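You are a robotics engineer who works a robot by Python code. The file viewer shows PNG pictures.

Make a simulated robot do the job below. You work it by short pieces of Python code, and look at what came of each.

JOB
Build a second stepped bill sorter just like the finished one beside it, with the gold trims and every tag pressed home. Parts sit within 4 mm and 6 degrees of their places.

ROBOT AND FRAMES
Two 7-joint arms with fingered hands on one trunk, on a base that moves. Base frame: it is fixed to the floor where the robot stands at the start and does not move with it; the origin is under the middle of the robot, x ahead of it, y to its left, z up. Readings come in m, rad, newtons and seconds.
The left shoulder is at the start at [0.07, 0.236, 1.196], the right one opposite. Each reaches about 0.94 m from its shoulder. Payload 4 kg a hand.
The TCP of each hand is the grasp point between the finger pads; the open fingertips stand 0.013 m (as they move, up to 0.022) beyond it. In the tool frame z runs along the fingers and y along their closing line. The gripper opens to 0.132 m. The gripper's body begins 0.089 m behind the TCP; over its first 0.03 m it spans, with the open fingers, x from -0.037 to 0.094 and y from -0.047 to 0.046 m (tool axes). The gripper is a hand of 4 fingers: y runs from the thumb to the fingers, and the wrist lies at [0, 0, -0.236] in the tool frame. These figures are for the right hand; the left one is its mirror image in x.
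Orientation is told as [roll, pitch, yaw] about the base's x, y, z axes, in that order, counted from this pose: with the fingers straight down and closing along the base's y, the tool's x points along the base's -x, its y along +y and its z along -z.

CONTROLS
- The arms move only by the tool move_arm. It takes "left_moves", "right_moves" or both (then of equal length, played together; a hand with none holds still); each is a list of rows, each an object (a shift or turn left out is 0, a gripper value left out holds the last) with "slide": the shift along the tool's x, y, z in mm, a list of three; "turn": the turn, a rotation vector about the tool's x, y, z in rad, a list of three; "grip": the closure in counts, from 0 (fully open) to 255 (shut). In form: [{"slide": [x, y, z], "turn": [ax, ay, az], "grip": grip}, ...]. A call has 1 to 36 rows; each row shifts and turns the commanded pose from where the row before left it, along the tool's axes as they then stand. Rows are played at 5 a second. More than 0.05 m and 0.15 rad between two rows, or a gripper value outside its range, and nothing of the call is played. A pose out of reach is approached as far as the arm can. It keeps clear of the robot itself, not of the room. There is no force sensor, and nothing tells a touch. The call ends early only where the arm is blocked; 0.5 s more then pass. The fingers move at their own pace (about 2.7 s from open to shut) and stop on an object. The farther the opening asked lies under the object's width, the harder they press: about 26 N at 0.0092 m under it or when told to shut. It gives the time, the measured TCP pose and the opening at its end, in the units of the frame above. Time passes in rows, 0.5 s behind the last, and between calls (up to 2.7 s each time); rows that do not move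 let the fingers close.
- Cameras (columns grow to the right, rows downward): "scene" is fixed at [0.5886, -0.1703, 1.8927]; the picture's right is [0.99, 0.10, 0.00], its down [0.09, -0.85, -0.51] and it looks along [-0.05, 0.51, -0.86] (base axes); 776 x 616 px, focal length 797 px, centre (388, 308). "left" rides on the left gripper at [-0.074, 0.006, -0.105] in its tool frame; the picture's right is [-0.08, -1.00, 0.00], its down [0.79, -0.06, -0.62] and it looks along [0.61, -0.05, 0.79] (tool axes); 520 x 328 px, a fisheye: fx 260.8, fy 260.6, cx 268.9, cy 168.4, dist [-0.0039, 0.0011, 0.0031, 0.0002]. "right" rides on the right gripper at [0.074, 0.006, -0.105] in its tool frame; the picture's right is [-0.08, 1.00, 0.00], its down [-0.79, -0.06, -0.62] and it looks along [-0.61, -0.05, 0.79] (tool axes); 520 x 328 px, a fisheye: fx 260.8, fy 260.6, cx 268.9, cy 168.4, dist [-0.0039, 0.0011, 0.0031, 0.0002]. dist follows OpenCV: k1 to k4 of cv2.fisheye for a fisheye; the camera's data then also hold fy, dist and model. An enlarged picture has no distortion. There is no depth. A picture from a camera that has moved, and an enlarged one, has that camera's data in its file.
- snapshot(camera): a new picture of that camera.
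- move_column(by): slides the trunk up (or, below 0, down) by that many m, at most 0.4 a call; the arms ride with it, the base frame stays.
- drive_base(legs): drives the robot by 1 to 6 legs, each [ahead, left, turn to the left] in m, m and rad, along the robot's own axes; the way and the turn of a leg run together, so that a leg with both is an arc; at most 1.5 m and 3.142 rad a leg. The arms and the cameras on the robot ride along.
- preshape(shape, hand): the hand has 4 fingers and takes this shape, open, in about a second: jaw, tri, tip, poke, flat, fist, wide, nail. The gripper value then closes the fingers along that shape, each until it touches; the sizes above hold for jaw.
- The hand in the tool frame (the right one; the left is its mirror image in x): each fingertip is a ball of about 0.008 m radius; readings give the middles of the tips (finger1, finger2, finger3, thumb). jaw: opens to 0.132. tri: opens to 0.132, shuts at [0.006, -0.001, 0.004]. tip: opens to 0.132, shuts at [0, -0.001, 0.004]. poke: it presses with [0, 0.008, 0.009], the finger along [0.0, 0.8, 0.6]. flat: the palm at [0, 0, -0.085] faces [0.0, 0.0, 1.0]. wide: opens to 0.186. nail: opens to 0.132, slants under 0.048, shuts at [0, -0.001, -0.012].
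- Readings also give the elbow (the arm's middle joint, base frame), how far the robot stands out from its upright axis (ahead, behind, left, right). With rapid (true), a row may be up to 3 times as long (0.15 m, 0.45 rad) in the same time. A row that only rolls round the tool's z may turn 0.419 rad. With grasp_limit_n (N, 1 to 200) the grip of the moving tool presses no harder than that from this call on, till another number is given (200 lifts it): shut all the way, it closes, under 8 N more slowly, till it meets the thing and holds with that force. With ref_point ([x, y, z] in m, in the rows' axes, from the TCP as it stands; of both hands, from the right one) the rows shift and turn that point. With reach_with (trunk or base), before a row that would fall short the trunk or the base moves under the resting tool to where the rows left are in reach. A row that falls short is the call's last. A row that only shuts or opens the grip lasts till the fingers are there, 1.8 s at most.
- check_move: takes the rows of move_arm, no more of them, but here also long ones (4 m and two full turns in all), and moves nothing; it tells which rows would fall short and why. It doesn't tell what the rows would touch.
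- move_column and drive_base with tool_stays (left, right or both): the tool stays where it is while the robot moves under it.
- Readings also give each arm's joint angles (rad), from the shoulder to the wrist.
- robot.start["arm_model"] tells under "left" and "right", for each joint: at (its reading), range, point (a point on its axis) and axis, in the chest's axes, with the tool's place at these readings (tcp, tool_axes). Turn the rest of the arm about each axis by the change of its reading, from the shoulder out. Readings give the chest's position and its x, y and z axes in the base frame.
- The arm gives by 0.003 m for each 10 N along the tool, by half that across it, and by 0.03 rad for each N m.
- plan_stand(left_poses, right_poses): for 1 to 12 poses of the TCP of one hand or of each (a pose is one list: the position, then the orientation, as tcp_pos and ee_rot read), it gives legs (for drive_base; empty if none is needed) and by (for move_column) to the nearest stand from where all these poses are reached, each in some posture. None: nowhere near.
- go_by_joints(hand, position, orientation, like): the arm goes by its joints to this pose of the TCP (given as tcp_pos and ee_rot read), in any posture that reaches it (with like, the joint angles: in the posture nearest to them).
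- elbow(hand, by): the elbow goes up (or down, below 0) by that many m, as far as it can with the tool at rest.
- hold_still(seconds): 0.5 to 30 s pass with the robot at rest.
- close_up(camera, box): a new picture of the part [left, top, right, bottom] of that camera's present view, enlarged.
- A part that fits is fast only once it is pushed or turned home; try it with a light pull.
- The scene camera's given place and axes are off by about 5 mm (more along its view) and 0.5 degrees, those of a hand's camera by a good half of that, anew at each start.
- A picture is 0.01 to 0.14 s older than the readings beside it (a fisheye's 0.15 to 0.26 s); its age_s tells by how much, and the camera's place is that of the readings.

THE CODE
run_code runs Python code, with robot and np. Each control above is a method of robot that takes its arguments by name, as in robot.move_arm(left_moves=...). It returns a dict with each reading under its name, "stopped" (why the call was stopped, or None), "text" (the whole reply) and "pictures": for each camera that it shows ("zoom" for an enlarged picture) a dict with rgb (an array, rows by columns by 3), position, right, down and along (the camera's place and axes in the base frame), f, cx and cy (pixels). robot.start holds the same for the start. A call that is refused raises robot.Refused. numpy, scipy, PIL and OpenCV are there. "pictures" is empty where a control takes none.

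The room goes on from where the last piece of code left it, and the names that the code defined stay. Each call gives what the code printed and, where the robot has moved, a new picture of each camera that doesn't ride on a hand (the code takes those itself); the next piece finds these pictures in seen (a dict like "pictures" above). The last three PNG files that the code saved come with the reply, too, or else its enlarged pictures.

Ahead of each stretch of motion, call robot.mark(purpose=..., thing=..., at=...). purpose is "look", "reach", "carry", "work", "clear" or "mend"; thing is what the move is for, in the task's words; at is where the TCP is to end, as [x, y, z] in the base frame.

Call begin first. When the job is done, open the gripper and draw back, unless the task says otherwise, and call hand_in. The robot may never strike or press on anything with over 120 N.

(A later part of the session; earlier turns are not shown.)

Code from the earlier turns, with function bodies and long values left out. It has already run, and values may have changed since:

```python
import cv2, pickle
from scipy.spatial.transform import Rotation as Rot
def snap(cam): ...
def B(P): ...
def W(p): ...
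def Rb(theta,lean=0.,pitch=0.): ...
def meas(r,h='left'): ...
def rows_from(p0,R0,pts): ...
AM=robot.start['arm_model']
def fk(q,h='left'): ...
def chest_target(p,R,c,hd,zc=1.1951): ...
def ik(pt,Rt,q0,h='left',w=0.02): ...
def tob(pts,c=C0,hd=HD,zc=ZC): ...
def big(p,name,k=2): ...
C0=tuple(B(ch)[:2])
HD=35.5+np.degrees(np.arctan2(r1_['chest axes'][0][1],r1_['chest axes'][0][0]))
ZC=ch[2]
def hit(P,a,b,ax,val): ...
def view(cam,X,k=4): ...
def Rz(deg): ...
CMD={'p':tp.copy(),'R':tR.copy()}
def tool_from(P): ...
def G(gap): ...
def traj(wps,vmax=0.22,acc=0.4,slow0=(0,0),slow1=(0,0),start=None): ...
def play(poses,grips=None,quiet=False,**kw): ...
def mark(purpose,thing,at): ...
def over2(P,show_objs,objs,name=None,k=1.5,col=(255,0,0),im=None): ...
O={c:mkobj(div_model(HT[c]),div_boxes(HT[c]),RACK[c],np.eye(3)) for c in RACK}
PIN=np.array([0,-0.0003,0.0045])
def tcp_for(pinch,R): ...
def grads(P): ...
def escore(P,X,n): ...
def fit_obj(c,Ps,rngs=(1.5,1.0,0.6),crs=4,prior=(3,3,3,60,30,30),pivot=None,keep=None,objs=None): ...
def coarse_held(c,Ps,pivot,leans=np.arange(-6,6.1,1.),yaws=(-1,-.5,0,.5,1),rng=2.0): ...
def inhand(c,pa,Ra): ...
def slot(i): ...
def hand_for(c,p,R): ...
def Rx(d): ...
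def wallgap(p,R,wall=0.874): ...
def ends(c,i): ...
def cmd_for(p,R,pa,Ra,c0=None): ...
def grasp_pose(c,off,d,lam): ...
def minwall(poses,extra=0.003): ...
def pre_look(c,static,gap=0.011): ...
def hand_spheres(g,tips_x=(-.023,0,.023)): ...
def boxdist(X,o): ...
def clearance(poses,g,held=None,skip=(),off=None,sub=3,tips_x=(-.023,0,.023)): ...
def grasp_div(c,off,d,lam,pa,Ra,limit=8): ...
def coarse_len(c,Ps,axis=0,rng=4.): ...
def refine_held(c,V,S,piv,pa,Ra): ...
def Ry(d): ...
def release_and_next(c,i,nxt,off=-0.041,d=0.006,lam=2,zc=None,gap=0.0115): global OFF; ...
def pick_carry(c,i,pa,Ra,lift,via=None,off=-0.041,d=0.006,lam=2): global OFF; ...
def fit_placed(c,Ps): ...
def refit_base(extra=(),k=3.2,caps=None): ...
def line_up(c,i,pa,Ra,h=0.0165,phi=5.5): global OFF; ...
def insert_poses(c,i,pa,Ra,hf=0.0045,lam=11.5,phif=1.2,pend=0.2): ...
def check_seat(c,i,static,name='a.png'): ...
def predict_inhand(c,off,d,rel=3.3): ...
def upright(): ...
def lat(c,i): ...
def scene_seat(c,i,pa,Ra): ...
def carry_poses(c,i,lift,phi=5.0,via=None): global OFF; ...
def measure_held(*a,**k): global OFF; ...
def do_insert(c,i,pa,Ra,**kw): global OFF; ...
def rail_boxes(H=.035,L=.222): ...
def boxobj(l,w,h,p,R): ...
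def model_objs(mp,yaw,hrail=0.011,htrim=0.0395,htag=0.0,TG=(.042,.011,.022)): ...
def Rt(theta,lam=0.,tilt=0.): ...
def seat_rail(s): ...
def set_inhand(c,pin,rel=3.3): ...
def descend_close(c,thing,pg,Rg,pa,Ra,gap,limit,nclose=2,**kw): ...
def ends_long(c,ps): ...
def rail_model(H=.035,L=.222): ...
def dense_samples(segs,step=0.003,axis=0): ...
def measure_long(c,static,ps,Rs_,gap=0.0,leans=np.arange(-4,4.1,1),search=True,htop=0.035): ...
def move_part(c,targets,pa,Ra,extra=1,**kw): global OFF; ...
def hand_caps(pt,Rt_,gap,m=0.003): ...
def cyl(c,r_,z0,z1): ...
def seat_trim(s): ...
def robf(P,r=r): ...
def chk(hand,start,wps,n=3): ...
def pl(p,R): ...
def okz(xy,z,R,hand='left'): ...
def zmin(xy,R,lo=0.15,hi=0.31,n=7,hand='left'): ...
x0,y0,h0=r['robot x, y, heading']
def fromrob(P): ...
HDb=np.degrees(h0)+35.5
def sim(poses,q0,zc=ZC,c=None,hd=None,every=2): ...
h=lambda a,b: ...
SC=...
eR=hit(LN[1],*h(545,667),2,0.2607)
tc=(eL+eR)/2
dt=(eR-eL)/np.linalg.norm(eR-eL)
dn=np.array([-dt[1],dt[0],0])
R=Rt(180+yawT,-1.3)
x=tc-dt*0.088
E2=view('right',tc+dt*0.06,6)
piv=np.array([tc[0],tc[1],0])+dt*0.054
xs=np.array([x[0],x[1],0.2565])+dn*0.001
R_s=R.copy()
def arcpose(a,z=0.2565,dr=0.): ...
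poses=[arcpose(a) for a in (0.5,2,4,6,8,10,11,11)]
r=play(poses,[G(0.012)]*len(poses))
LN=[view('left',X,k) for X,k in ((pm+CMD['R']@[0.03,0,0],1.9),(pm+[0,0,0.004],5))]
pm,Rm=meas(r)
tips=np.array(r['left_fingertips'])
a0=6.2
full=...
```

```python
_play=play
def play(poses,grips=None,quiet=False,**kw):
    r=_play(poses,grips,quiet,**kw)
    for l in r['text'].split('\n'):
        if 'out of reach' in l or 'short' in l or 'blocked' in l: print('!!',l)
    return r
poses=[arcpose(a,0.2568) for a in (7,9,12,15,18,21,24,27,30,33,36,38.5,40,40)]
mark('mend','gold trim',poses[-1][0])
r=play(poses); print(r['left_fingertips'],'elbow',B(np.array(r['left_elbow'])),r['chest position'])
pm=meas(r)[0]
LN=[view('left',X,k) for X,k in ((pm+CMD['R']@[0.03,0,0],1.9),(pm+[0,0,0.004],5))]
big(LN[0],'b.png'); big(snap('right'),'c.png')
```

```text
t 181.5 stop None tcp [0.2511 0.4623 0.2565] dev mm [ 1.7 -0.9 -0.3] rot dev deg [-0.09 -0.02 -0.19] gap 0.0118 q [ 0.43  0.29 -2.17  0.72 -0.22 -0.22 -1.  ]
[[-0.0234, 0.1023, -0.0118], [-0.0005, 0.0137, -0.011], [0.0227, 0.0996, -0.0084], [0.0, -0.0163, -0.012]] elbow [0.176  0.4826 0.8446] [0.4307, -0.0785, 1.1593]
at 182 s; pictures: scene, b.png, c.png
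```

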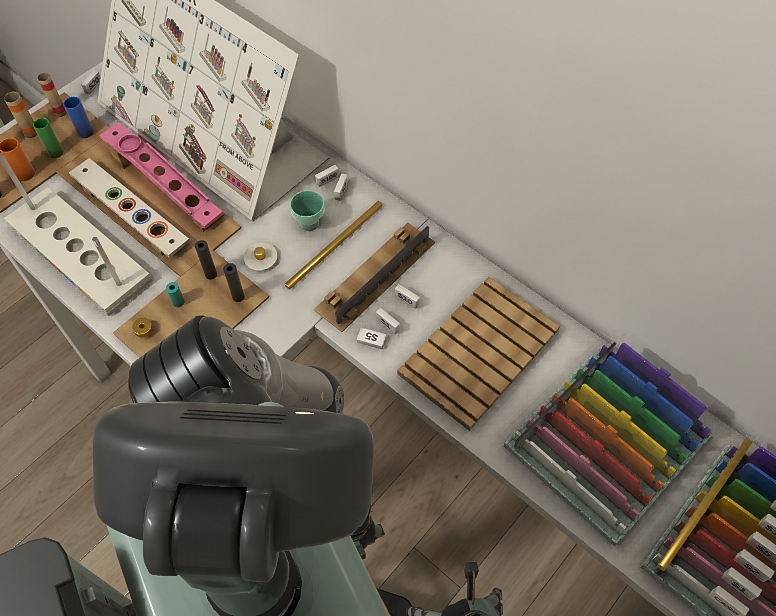

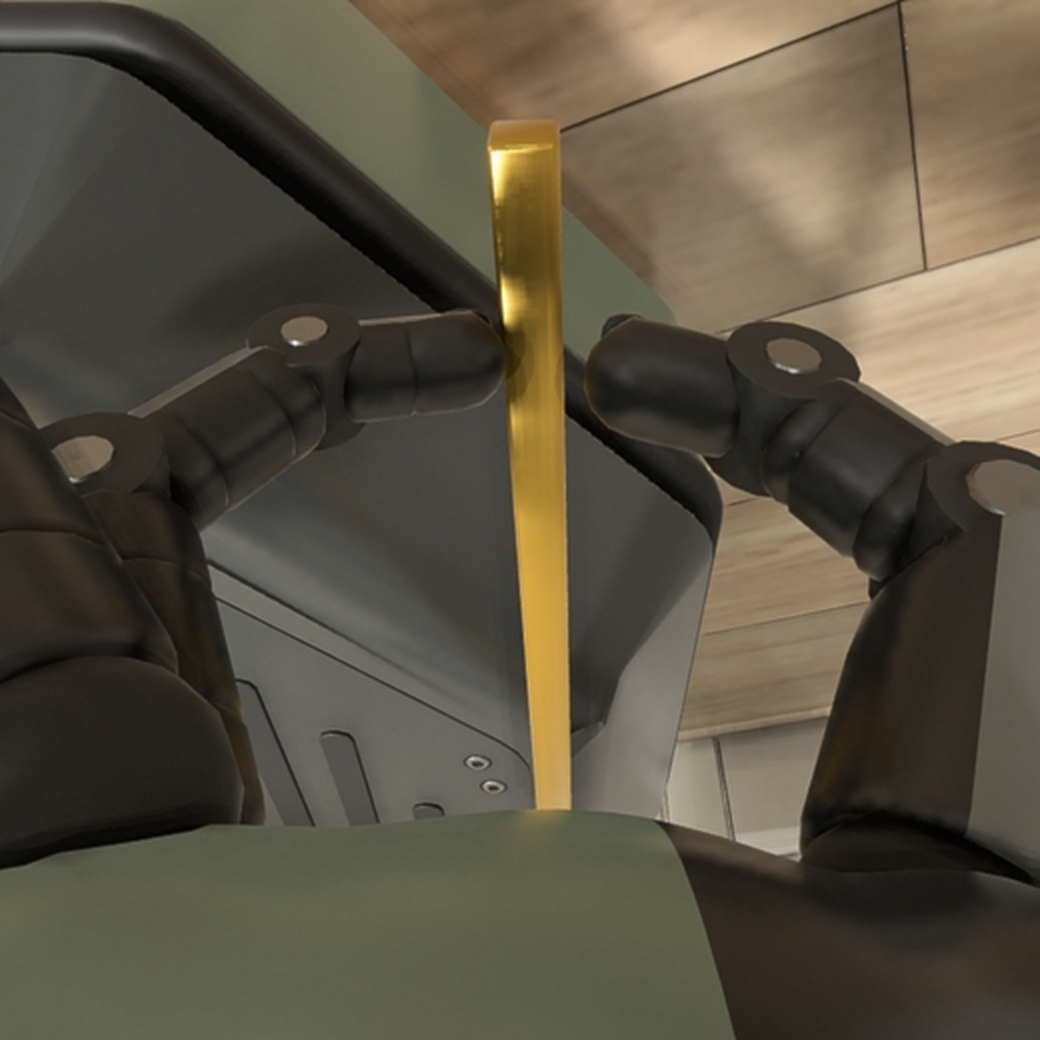

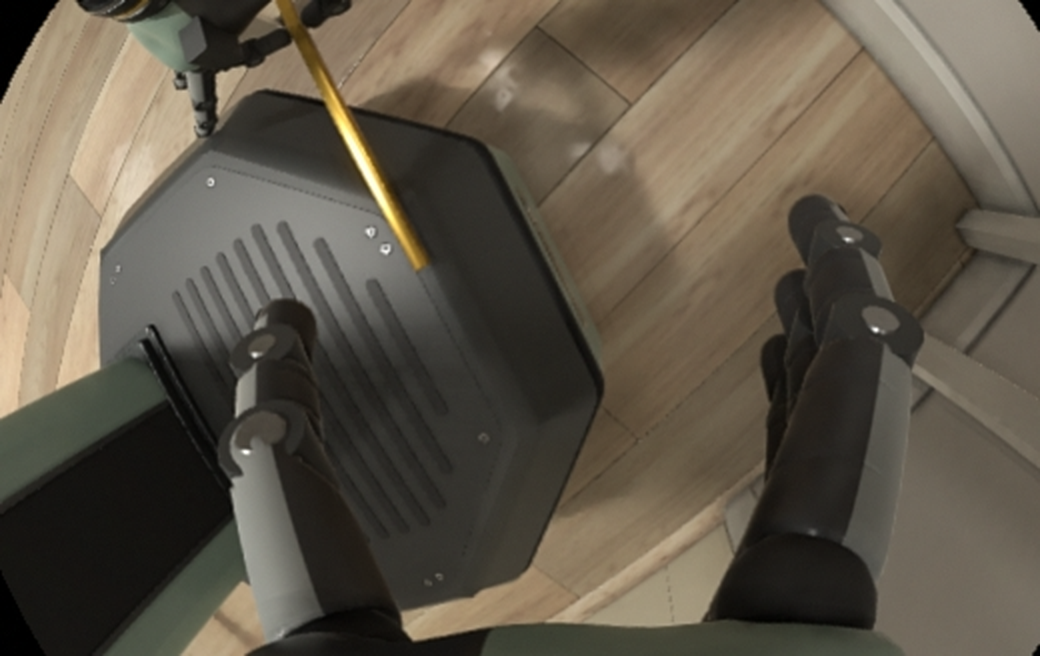

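```python
offR=eR-hit(E2,*h(990,820),2,0.2607); print(offR)
def goldmask(im):
    im=im.astype(float); return (im[...,0]>110)&(im[...,0]>1.9*im[...,2]+10)&(im[...,1]>0.55*im[...,0])
def trim_line(P,z,off=0):
    m=goldmask(P['rgb']).astype(np.uint8); m=cv2.morphologyEx(m,cv2.MORPH_CLOSE,np.ones((5,5)))
    ys,xs_=np.nonzero(m); i=np.random.default_rng(0).choice(len(ys),min(1500,len(ys)),replace=False)
    X=np.array([hit(P,a,b,2,z) for a,b in zip(xs_[i],ys[i])])+off; c_=X.mean(0); u_=np.linalg.svd(X-c_)[2][0]; s=(X-c_)@u_
    return c_+u_*s.min(),c_+u_*s.max(),np.degrees(np.arctan2(u_[1],u_[0]))
Rv=view('right',np.array([0.33,0.43,0.26]),2.6); big(Rv,'a.png')
a_,b_,yw=trim_line(Rv,0.2607,offR); print(a_,b_,yw,np.linalg.norm(a_-b_))
eA=hit(LN[0],*h(523,148),2,0.2607); eM=hit(LN[0],*h(552,800),2,0.2607); d_=(eM-eA)/np.linalg.norm(eM-eA); cen=eA+d_*0.1133
print(eA,np.degrees(np.arctan2(d_[1],d_[0])),cen,robf(cen),np.linalg.norm(robf(cen)[:2]),np.linalg.norm(robf(eA)[:2]),'hand s',(pm-cen)@-d_)
```

```text
[-0.0063  0.0014  0.    ]
[0.4293 0.3967 0.2607] [0.2175 0.4729 0.2607] 160.23112318568485 0.22507081928875963
[0.2166 0.4737 0.2607] -19.67072353097852 [0.3233 0.4355 0.2607] [0.2032 0.1574 0.2607] 0.2570670105153911 0.336737092997141 hand s 0.07695080830958706
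at 182 s; pictures: a.png
```

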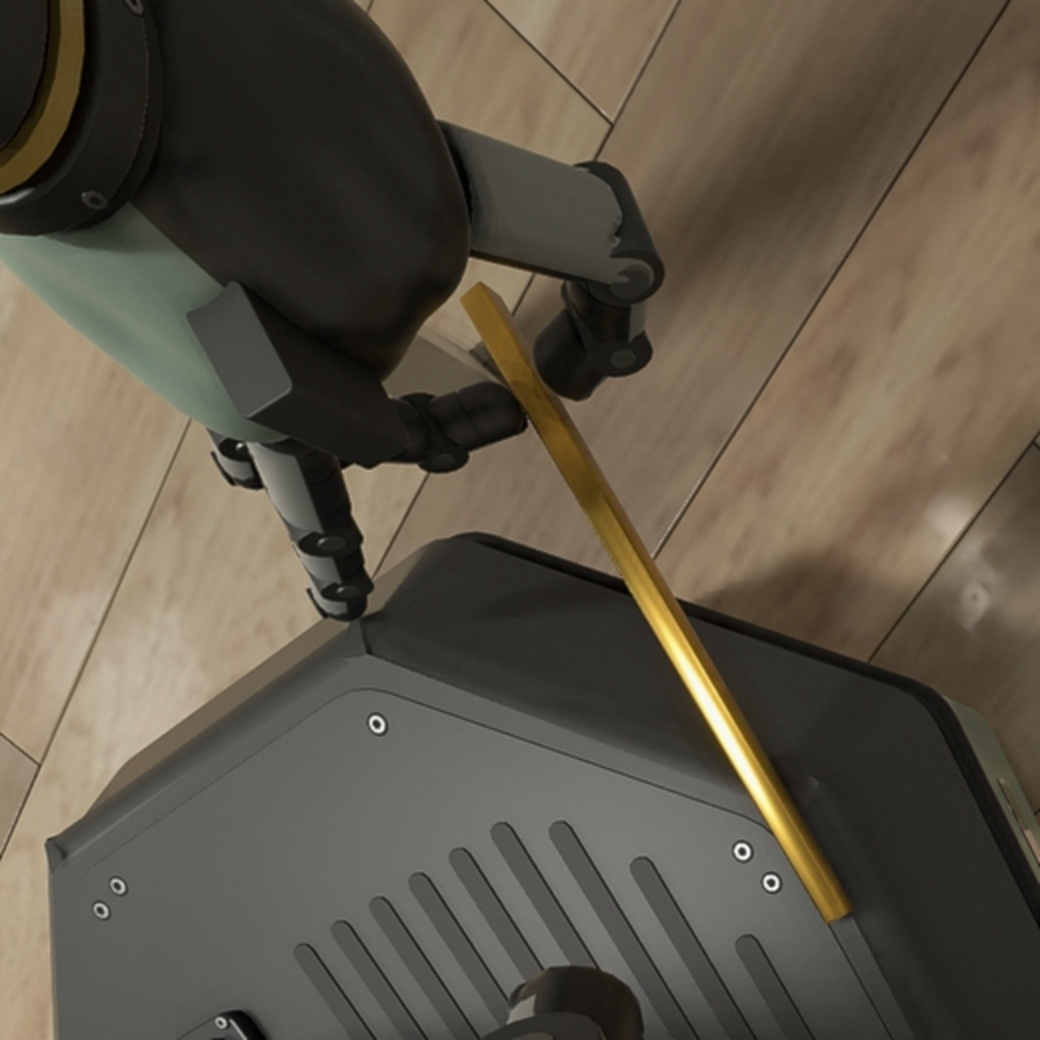

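```python
dA=-d_; thT=np.degrees(np.arctan2(dA[1],dA[0])); xg=cen+dA*0.084; print(thT,xg)
p0=CMD['p'].copy(); R0=CMD['R'].copy()
poses,_=traj([(p0+R0@[0,0.001,0]+[0,0,0.016],R0,0.008),(np.array([xg[0],xg[1],0.295]),Rb(250))],vmax=0.2,acc=0.5,slow0=(0.006,0.03))
print(len(poses),robot.check_move(left_moves=rows_from(CMD['p'],CMD['R'],[(p,R_,None) for p,R_ in poses]))['text'][:200].split('\n')[0])
mark('mend','gold trim',poses[-1][0])
r=play(poses); print('elbow',B(np.array(r['left_elbow'])))
r=robot.preshape(shape='jaw',hand='left')
LS=[view('left',xg+dA*s,k) for s,k in ((0.01,4),(-0.08,1.6))]
big(LS[0],'a.png'); big(LS[1],'b.png')
```

```text
160.32927646902147 [0.2442 0.4638 0.2607]
17 every row is in reach
t 184.3 stop stopped in row 12 (left hand): the arm was blocked; the commanded pose is now the measured one tcp [0.2494 0.4723 0.2878] dev mm [ 5.2  8.5 -7.2] rot dev deg [  0.12  -0.32 -37.74] gap 0.0118 q [ 0.32  0.49 -1.72  0.96 -0.26 -0.42 -0.39]
Traceback (most recent call last):
  File "code123", line 6, in <module>
    r=play(poses); print('elbow',B(np.array(r['left_elbow'])))
  File "code121", line 3, in play
    r=_play(poses,grips,quiet,**kw)
  File "code27", line 49, in play
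    if r['stopped']: raise RuntimeError(r['text'])
                     ^^^^^^^^^^^^^^^^^^^^^^^^^^^^^
RuntimeError: time: 184.3
left_tcp_pos: [0.4773, 0.2397, 0.2878]
left_ee_rot: [0.003, 0.005, 3.085]
left_finger_gap: 0.0118
left_shape: nail
left_fingertips: [[-0.0234, 0.1023, -0.0118], [-0.0005, 0.0137, -0.011], [0.0227, 0.0996, -0.0084], [0.0, -0.0163, -0.012]]
left_joint angles: [0.318, 0.49, -1.717, 0.963, -0.262, -0.415, -0.389]
left_elbow: [0.3632, 0.3243, 0.8544]
right_tcp_pos: [0.6784, 0.0969, 0.4475]
right_ee_rot: [-0.094, 0.38, -1.426]
right_finger_gap: 0.1321
right_shape: jaw
right_fingertips: [[0.0231, 0.0741, 0.0054], [0.0, 0.0733, 0.0048], [-0.0234, 0.0745, 0.0052], [0.0003, -0.0749, 0.0039]]
right_joint angles: [-0.206, 0.117, -0.499, 1.457, -0.492, -0.901, 1.361]
right_elbow: [0.5942, -0.2835, 0.8162]
left joints allow a turn about the tool's z of: [3.316, -4.887]
trunk travel left (down, up): [-0.64, 0.3]
robot x, y, heading: [0.4289, -0.0785, 0.574]
stands out: [0.393, 0.288, 0.442, 0.336]
chest position: [0.4351, -0.0812, 1.1605]
chest axes: [[0.8383, 0.5452, -0.0031], [-0.5452, 0.8383, 0.0036], [0.0045, -0.0013, 1.0]]
stopped in row 12 (left hand): the arm was blocked; the commanded pose is now the measured one
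at 184 s; pictures: scene
```

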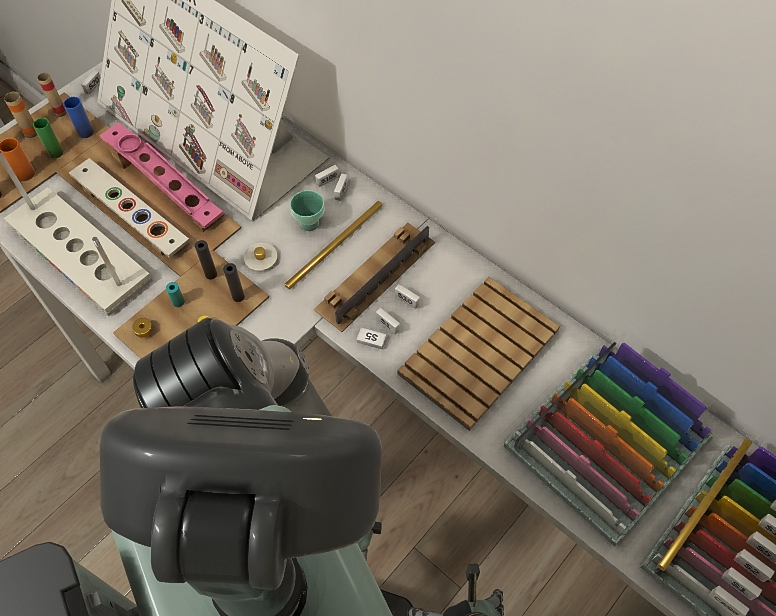

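```python
r=CMD['last']; CMD['p'],CMD['R']=meas(r); print(B(np.array(r['left_elbow'])))
a=view('scene',np.array([-0.09,0.80,0.81]),6); b=view('scene',np.array([0.0,0.56,0.81]),3)
d=np.abs(a['rgb'].astype(int)-SC['back']['rgb'].astype(int)).mean(2); print(d.mean(),np.percentile(d,99))
over2(b,[O[k] for k in ('trimA','railR')],O.values(),'a.png',k=1.4)
big(snap('right'),'b.png'); big(snap('left'),'c.png')
```

```text
[0.1074 0.4749 0.8544]
0.8489938969964742 2.6666666666666665
at 184 s; pictures: a.png, b.png, c.png
```

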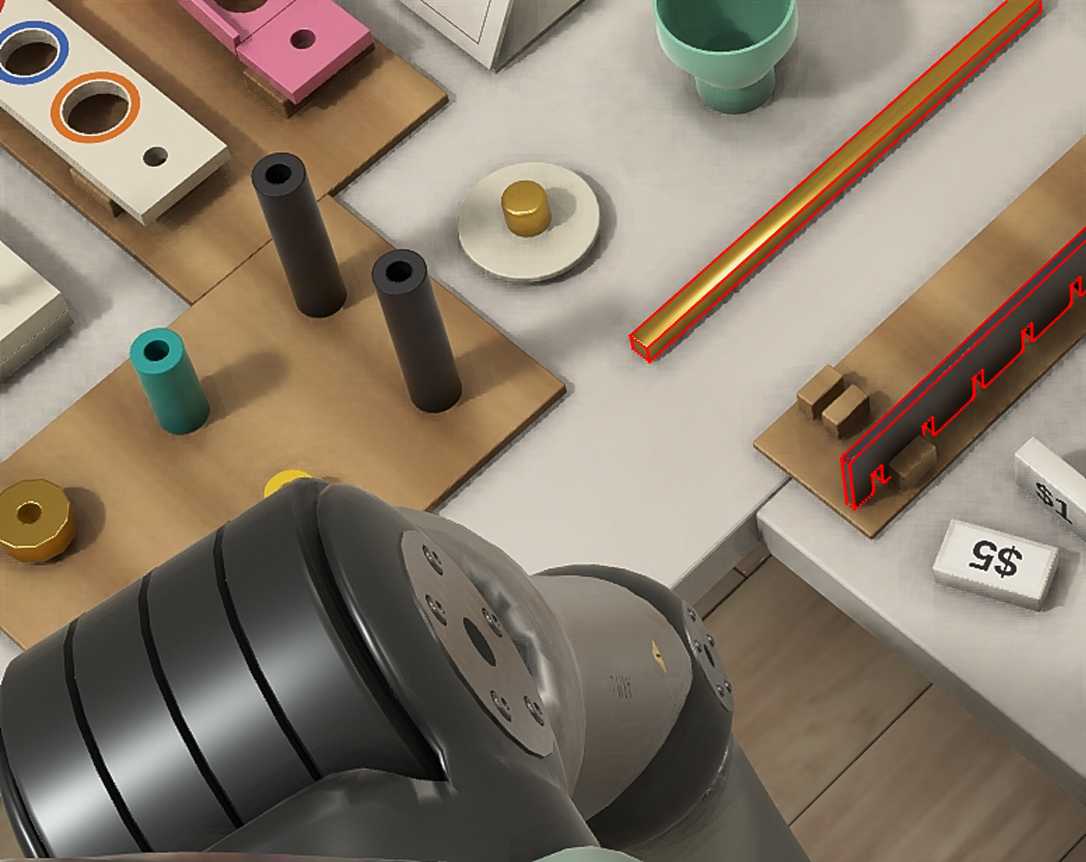

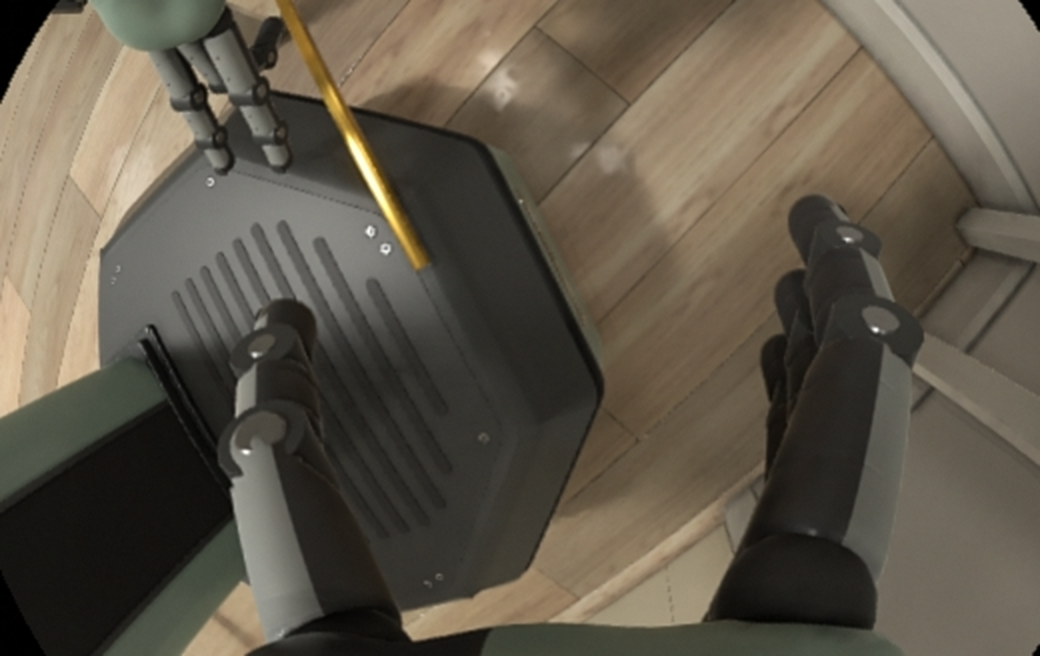

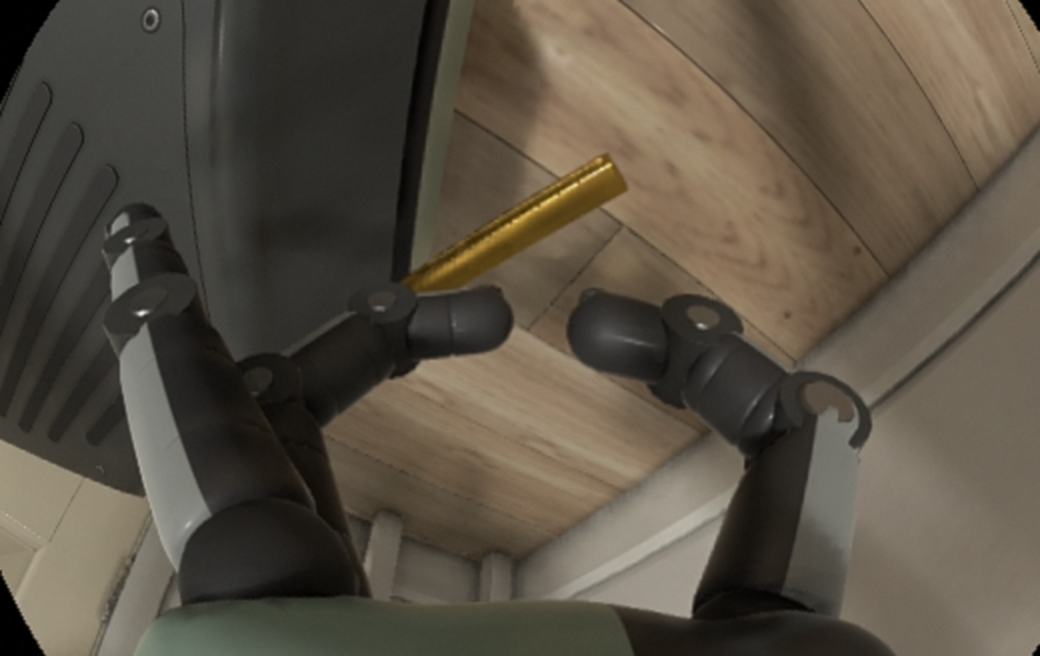

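```python
Z=view('left',xg+dA*0.005,5); big(Z,'a.png')
cenR=robf(cen,{'robot x, y, heading':[0.4329,-0.0764,0.582]}); dAR=Rz(-(np.degrees(0.582)+35.5))@dA; print(cenR,dAR)
mark('mend','gold trim',CMD['p']+[0.11,-0.13,0])
r=robot.drive_base(legs=[[-0.08,-0.15,0.0]]); print(r['text']); CMD['last']=r; CMD['p'],CMD['R']=meas(r)
print('elbow',B(np.array(r['left_elbow'])),CMD['p'])
big(snap('right'),'b.png')
```

```text
[0.2032 0.1574 0.2607] [-0.0259  0.9997  0.    ]
time: 186.7
left_tcp_pos: [0.4794, 0.2407, 0.2882]
left_ee_rot: [-0.002, 0.004, 3.085]
left_finger_gap: 0.0118
left_shape: nail
left_fingertips: [[-0.0234, 0.1023, -0.0118], [-0.0005, 0.0137, -0.011], [0.0227, 0.0996, -0.0084], [0.0, -0.0163, -0.012]]
left_joint angles: [0.323, 0.489, -1.714, 0.958, -0.271, -0.417, -0.393]
left_elbow: [0.3696, 0.3191, 0.8549]
right_tcp_pos: [0.6776, 0.0962, 0.4469]
right_ee_rot: [-0.092, 0.38, -1.427]
right_finger_gap: 0.1321
right_shape: jaw
right_fingertips: [[0.0231, 0.0741, 0.0054], [0.0, 0.0733, 0.0048], [-0.0234, 0.0745, 0.0052], [0.0003, -0.0749, 0.0039]]
right_joint angles: [-0.204, 0.115, -0.497, 1.456, -0.494, -0.902, 1.363]
right_elbow: [0.5923, -0.2849, 0.8163]
trunk travel left (down, up): [-0.64, 0.3]
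robot x, y, heading: [0.4292, -0.0833, 0.576]
stands out: [0.392, 0.288, 0.443, 0.334]
chest position: [0.4313, -0.0831, 1.1599]
chest axes: [[0.8384, 0.5451, -0.0008], [-0.5451, 0.8384, 0.0015], [0.0015, -0.0008, 1.0]]
stopped in leg 1: the robot was blocked; the commanded pose is now the measured one
elbow [0.1156 0.4744 0.8549] [0.2505 0.4743 0.2882]
at 187 s; pictures: scene, a.png, b.png
```

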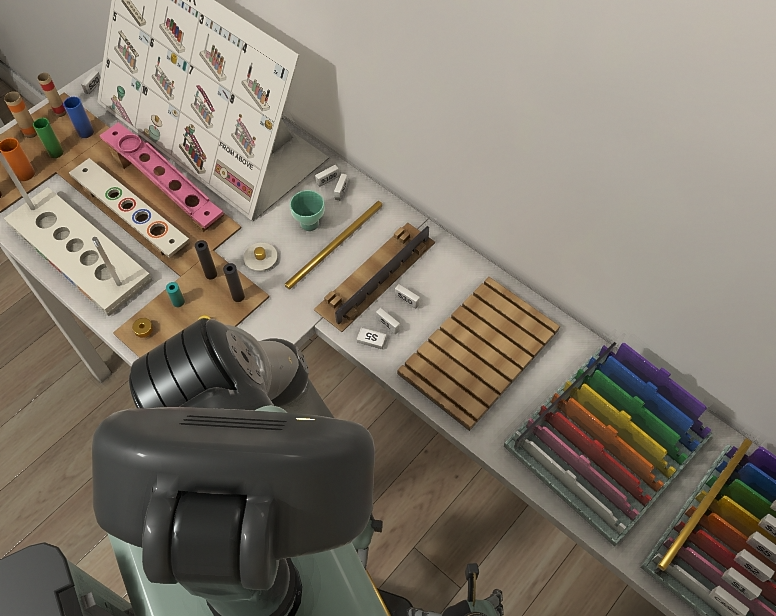

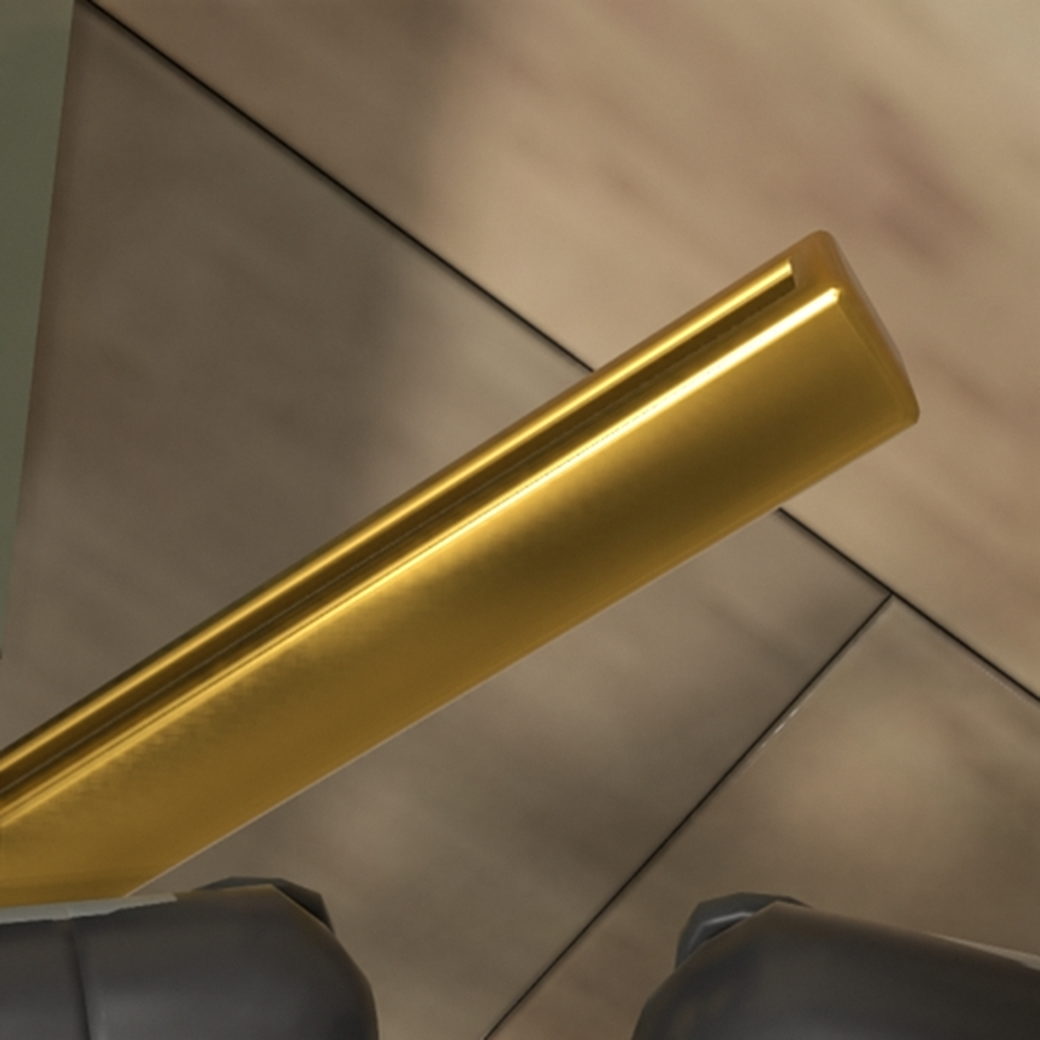

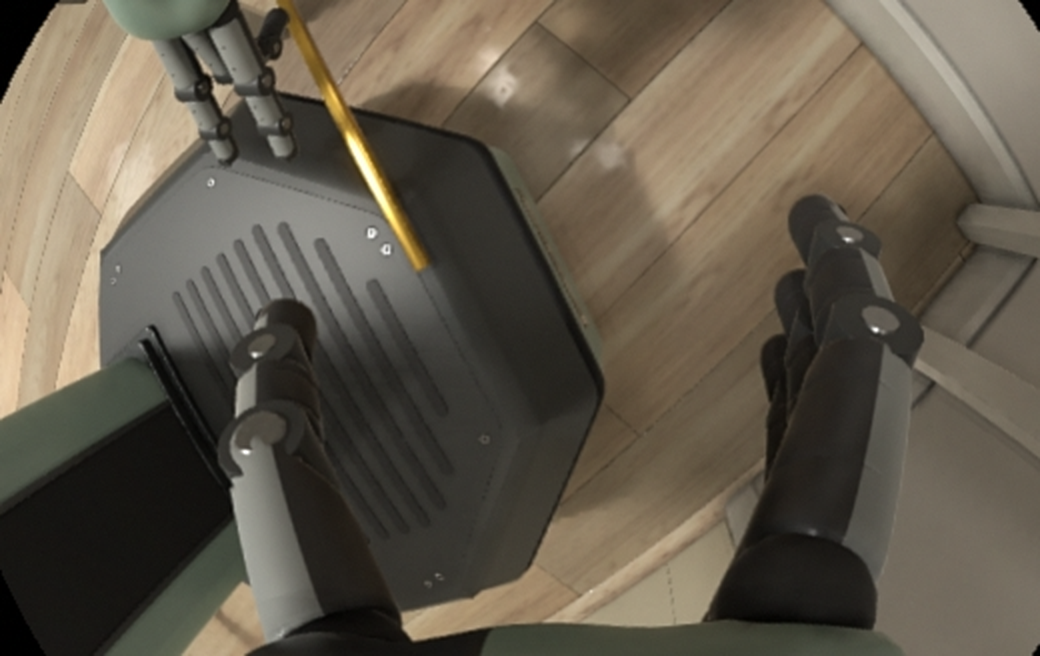

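```python
xgR=cenR+dAR*0.084; xgR[2]=0.2562
def RH(gam):
    n=np.array([-dAR[1],dAR[0],0]); z=n*np.cos(np.radians(gam))+np.array([0,0,-1.])*np.sin(np.radians(gam)); x=dAR
    return np.stack([x,np.cross(z,x),z],1)
rng=np.random.default_rng(0); rg=np.array(AM['left']['range'])
for gam in (5,12,20):
  for zc in (0.55,0.62,0.70,0.78):
    R=RH(gam); p=xgR-R@PIN; best=None
    for q0 in [np.array([1.2,0.3,-2.0,1.6,-1.3,0,1.0]),np.array([1.2,0.3,-2.4,1.6,-1.3,0,-1.0]),np.array([1.5,0.8,-2.0,1.6,-1.3,-0.5,2.0])]:
        q,e,m,pts=ik(*chest_target(p,R,(0,0),0,zc),q0)
        if e<0.002 and (best is None or m>best[1]): best=(q,m,tob(pts[3],(0,0),0,zc)[0], np.degrees(Rot.from_matrix(fk(q)[1]@R.T).magnitude()))
    print(gam,zc,None if best is None else (np.round(best[0],2),round(best[1],2),np.round(best[2],2),round(best[3],1)))
```

```text
5 0.55 None
5 0.62 None
5 0.7 None
5 0.78 None
12 0.55 (array([ 1.77,  0.42, -2.57,  1.87, -1.33,  1.23,  2.44]), np.float64(0.0), array([0.39, 0.36, 0.59]), np.float64(0.0))
12 0.62 (array([ 1.58,  0.36, -2.57,  1.69, -1.33,  1.17,  2.37]), np.float64(0.0), array([0.4 , 0.34, 0.6 ]), np.float64(0.0))
12 0.7 (array([ 1.35,  0.27, -2.57,  1.38, -1.42,  1.14,  2.2 ]), np.float64(0.0), array([0.39, 0.31, 0.6 ]), np.float64(0.0))
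12 0.78 None
20 0.55 (array([ 1.84,  0.53, -2.49,  1.98, -1.27,  1.1 ,  2.6 ]), np.float64(0.07), array([0.37, 0.39, 0.61]), np.float64(0.0))
20 0.62 (array([ 1.64,  0.49, -2.48,  1.82, -1.26,  1.01,  2.55]), np.float64(0.09), array([0.38, 0.38, 0.62]), np.float64(0.0))
20 0.7 (array([ 1.43,  0.4 , -2.48,  1.58, -1.26,  0.96,  2.44]), np.float64(0.08), array([0.39, 0.35, 0.63]), np.float64(0.0))
20 0.78 (array([ 1.23,  0.27, -2.53,  1.26, -1.26,  1.  ,  2.3 ]), np.float64(0.03), array([0.38, 0.31, 0.64]), np.float64(0.0))
at 187 s; pictures: none, as the robot has not moved
```

```python
mark('mend','gold trim',CMD['p']+[0.11,-0.12,0])
r=robot.drive_base(legs=[[-0.072,-0.148,0.0]]); print(r['stopped'],r['time'],r['robot x, y, heading'],r['chest axes']); CMD['last']=r; CMD['p'],CMD['R']=meas(r)
print('elbow',B(np.array(r['left_elbow'])),CMD['p'],'right elbow',B(np.array(r['right_elbow'])))
big(snap('right'),'b.png')
```

```text
None 188.8 [0.4491, -0.2446, 0.576] [[0.8395, 0.5433, -0.0012], [-0.5433, 0.8395, -0.0003], [0.0009, 0.0009, 1.0]]
elbow [0.227  0.3525 0.8556] [0.3639 0.3543 0.2872] right elbow [ 0.7589 -0.0108  0.8129]
at 189 s; pictures: scene, b.png
```

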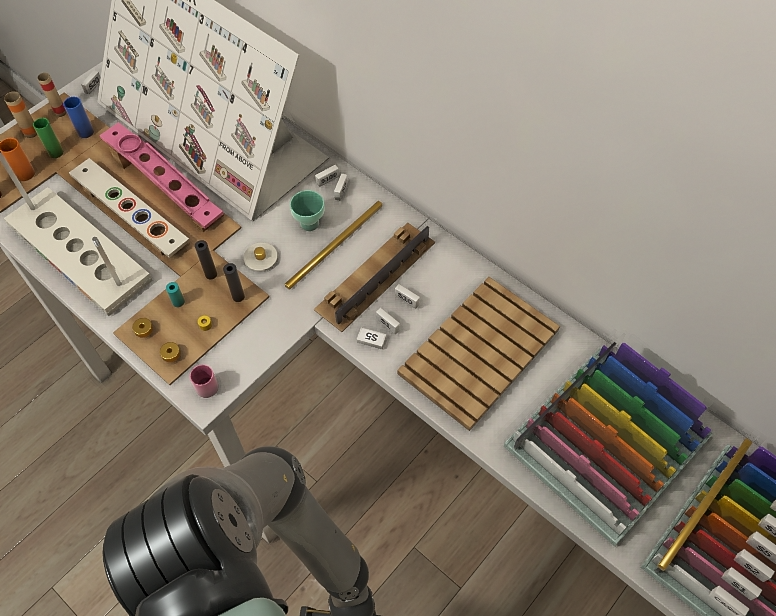

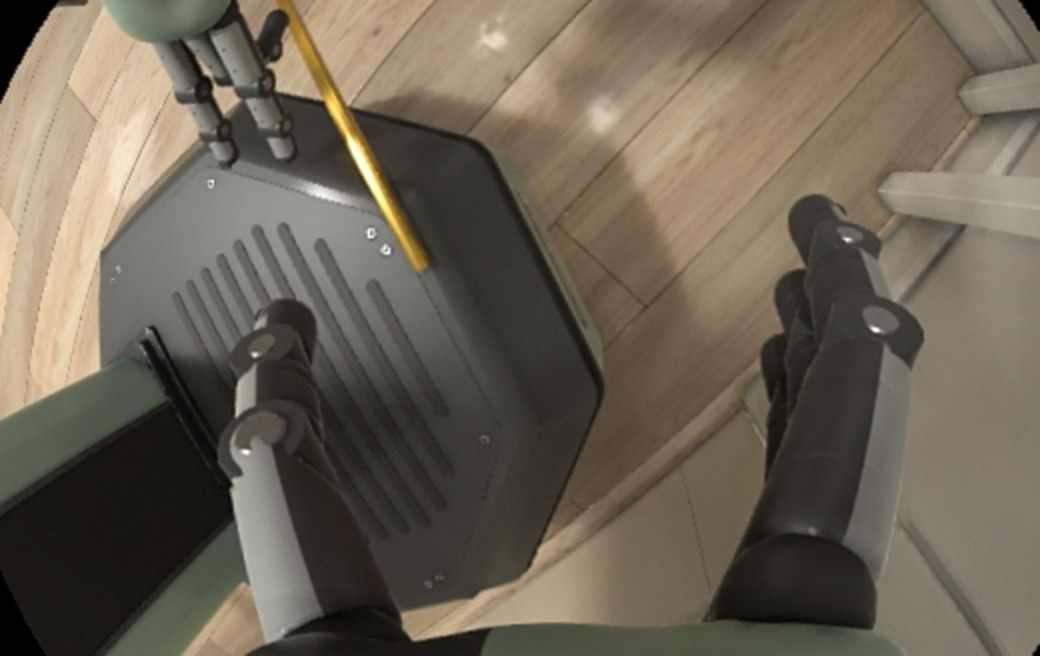

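```python
def stand(r):
    global C0,HD,ZC,x0,y0,h0,HDb
    x0,y0,h0=r['robot x, y, heading']; c_=B(np.array([x0,y0,0])); C0=(c_[0],c_[1]); HD=HDb=np.degrees(h0)+35.5; ZC=r['chest position'][2]; print('stand',np.round(C0,3),round(HD,1),ZC)
stand(r)
xg=fromrob(xgR); dA=Rz(HD)@dAR; thT=np.degrees(np.arctan2(dA[1],dA[0])); print(xg,thT)
Rg=Rt(thT+180,-3); pg=tcp_for(xg,Rg)
mark('mend','gold trim',pg)
r=robot.preshape(shape='jaw',hand='left')
poses,_=traj([(np.array([pg[0],pg[1],0.287]),Rb(280),0.0),(pg+[0,0,0.022],Rg)],vmax=0.23,acc=0.5)
poses=poses+[poses[-1]]
print(len(poses),robot.check_move(left_moves=rows_from(CMD['p'],CMD['R'],[(p,R_,None) for p,R_ in poses]))['text'][:200].split('\n')[0])
r=play(poses,[G(0.021)]*len(poses)); print('elbow',B(np.array(r['left_elbow'])),r['left_fingertips'])
LS=[view('left',xg+dA*s,k) for s,k in ((0.0,4),(-0.08,1.6))]
big(LS[0],'a.png'); big(LS[1],'b.png')
```

```text
stand [0.508 0.062] 68.5 1.1604
[0.3567 0.3372 0.2562] 159.98550179194297
20 every row is in reach
t 194.2 stop None tcp [0.3563 0.3356 0.284 ] dev mm [-0.4 -1.6  1.3] rot dev deg [ 0.09 -0.03 -0.06] gap 0.0213 q [-0.16  0.39 -0.77  0.98 -0.14 -0.56  0.93]
elbow [0.2043 0.224  0.8306] [[-0.0236, 0.0195, 0.0053], [0.0005, 0.0187, 0.0051], [0.0237, 0.0186, 0.005], [-0.0002, -0.0206, 0.0025]]
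at 194 s; pictures: scene, a.png, b.png
```

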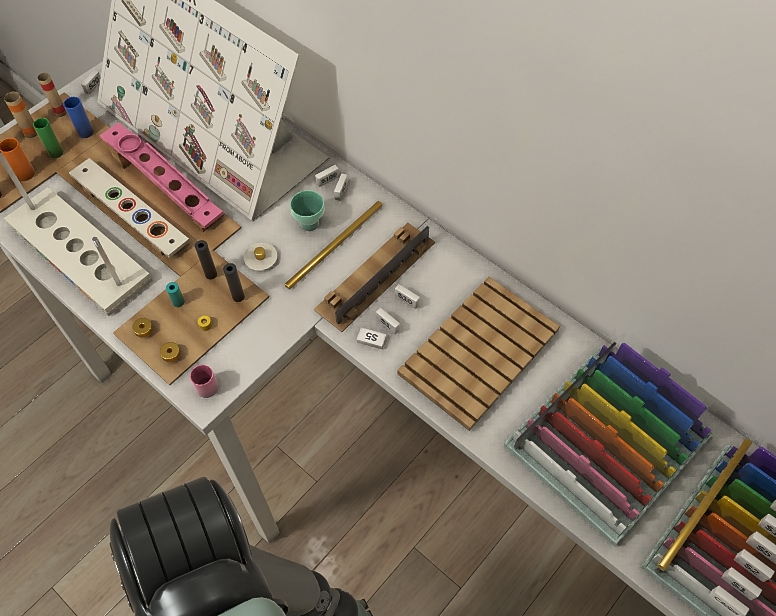

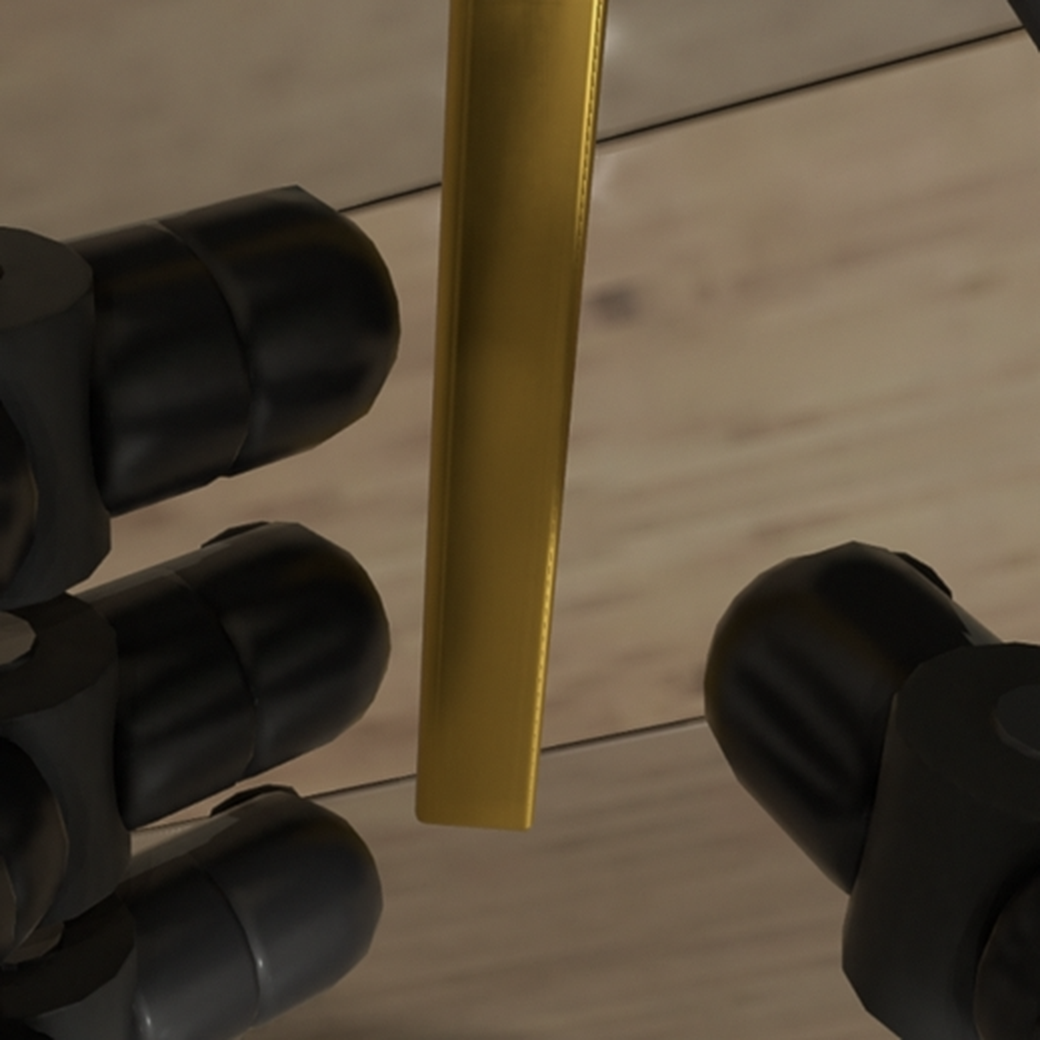

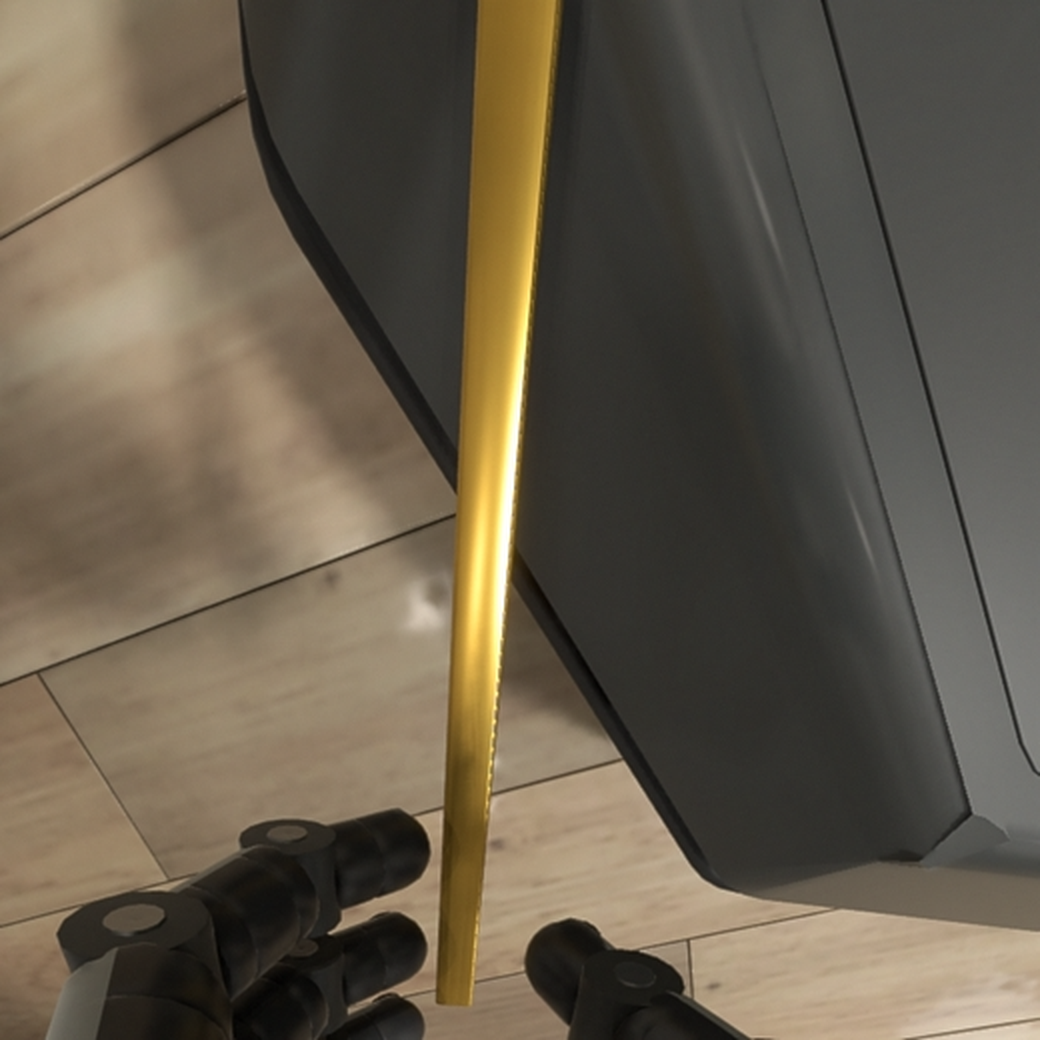

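```python
pm,Rm=tool_from(LS[0])
for z in (0.2595,0.2607,0.262):
    a1,a2=hit(LS[0],*h(421,822),2,z),hit(LS[0],*h(531,828),2,z); b1,b2=hit(LS[1],*h(478,2),2,z),hit(LS[1],*h(561,2),2,z)
    A=(a1+a2)/2; Bq=(b1+b2)/2; d=(A-Bq)/np.linalg.norm(A-Bq)
    print(z,np.round(A,4),round(np.linalg.norm(a1-a2),4),round(np.linalg.norm(b1-b2),4),np.degrees(np.arctan2(d[1],d[0])),'A vs expected',np.round((A-(xg+dA*0.0293))*1e3,1))
z=0.2607; A=(hit(LS[0],*h(421,822),2,z)+hit(LS[0],*h(531,828),2,z))/2; Bq=(hit(LS[1],*h(478,2),2,z)+hit(LS[1],*h(561,2),2,z))/2; dA=(A-Bq)/np.linalg.norm(A-Bq)
thT=np.degrees(np.arctan2(dA[1],dA[0])); xg=A-dA*0.0305; xg[2]=0.2555
Rg=Rt(thT+180,-3); pg=tcp_for(xg,Rg); pc,Rc=cmd_for(pg,Rg,pm,Rm); print(pm,CMD['p'],pg,pc)
poses,_=traj([(pc+[0,0,0.013],Rc,0.003),(pc,Rc)],vmax=0.04)
print(robot.check_move(left_moves=rows_from(CMD['p'],CMD['R'],[(p,R_,None) for p,R_ in poses+[(pc-[0,0,0.003],Rc)]]))['text'][:300])
```

```text
0.2595 [0.3343 0.3475 0.2595] 0.0092 0.0098 160.28315486186983 A vs expected [5.1 0.3 3.3]
0.2607 [0.3352 0.3472 0.2607] 0.0092 0.0097 160.28315486186983 A vs expected [ 6.  -0.1  4.5]
0.262 [0.3361 0.3468 0.262 ] 0.0091 0.0096 160.28315486186983 A vs expected [ 6.9 -0.4  5.8]
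[0.3564 0.3351 0.2825] [0.3567 0.3372 0.2827] [0.3639 0.3369 0.26  ] [0.3643 0.3391 0.2602]
left hand would fall short: row 4 (row 4: the arm would meet the robot's body; short by 0.005 m and 0.0 rad; no clear posture reaches the last pose from here; it does with the base -0.1 m ahead and 0.0 to the left and the trunk moved by -0.15; with reach_with the robot looks for a place from which t
at 194 s; pictures: scene
```

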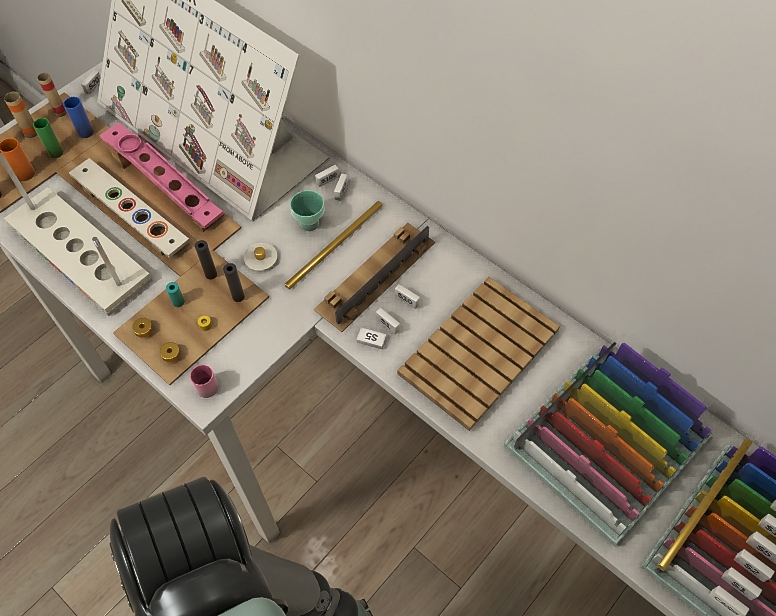

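```python
dn=np.array([-dA[1],dA[0],0]); print('outward?',dn@(xg-np.array([C0[0],C0[1],0])))
def okmove(p,R):
    ps=[(p+[0,0,0.02],R),(p+[0,0,0.008],R),(p+[0,0,0.004],R),(p,R),(p+[0.0001,0,0],R)]
    # a refused step shows as a shortfall only when it is over 3 mm, so end with a 4 mm step
    return robot.check_move(left_moves=rows_from(CMD['p'],CMD['R'],[(a,b,None) for a,b in ps]))['text'].startswith('every')
for e in (0.0305,0.027,0.024):
  for out in (0,0.003):
    res=[]
    for lam in (-3,0,4):
        R=Rt(thT+180,lam); zz=None
        for z in np.arange(0.2615,0.2510,-0.0015):
            x=A-dA*e-dn*out; x[2]=z; p,R_=cmd_for(tcp_for(x,R),R,pm,Rm)
            if okmove(p,R_): zz=z
            else: break
        res.append(None if zz is None else round(zz,4))
    print(e,out,res)
```

```text
outward? -0.2105677478207466
0.0305 0 [np.float64(0.2615), np.float64(0.26), np.float64(0.2585)]
0.0305 0.003 [np.float64(0.2555), np.float64(0.254), np.float64(0.251)]
0.027 0 [np.float64(0.2525), np.float64(0.251), np.float64(0.251)]
0.027 0.003 [np.float64(0.251), np.float64(0.251), np.float64(0.251)]
0.024 0 [np.float64(0.251), np.float64(0.251), np.float64(0.251)]
0.024 0.003 [np.float64(0.251), np.float64(0.251), np.float64(0.251)]
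at 194 s; pictures: scene
```

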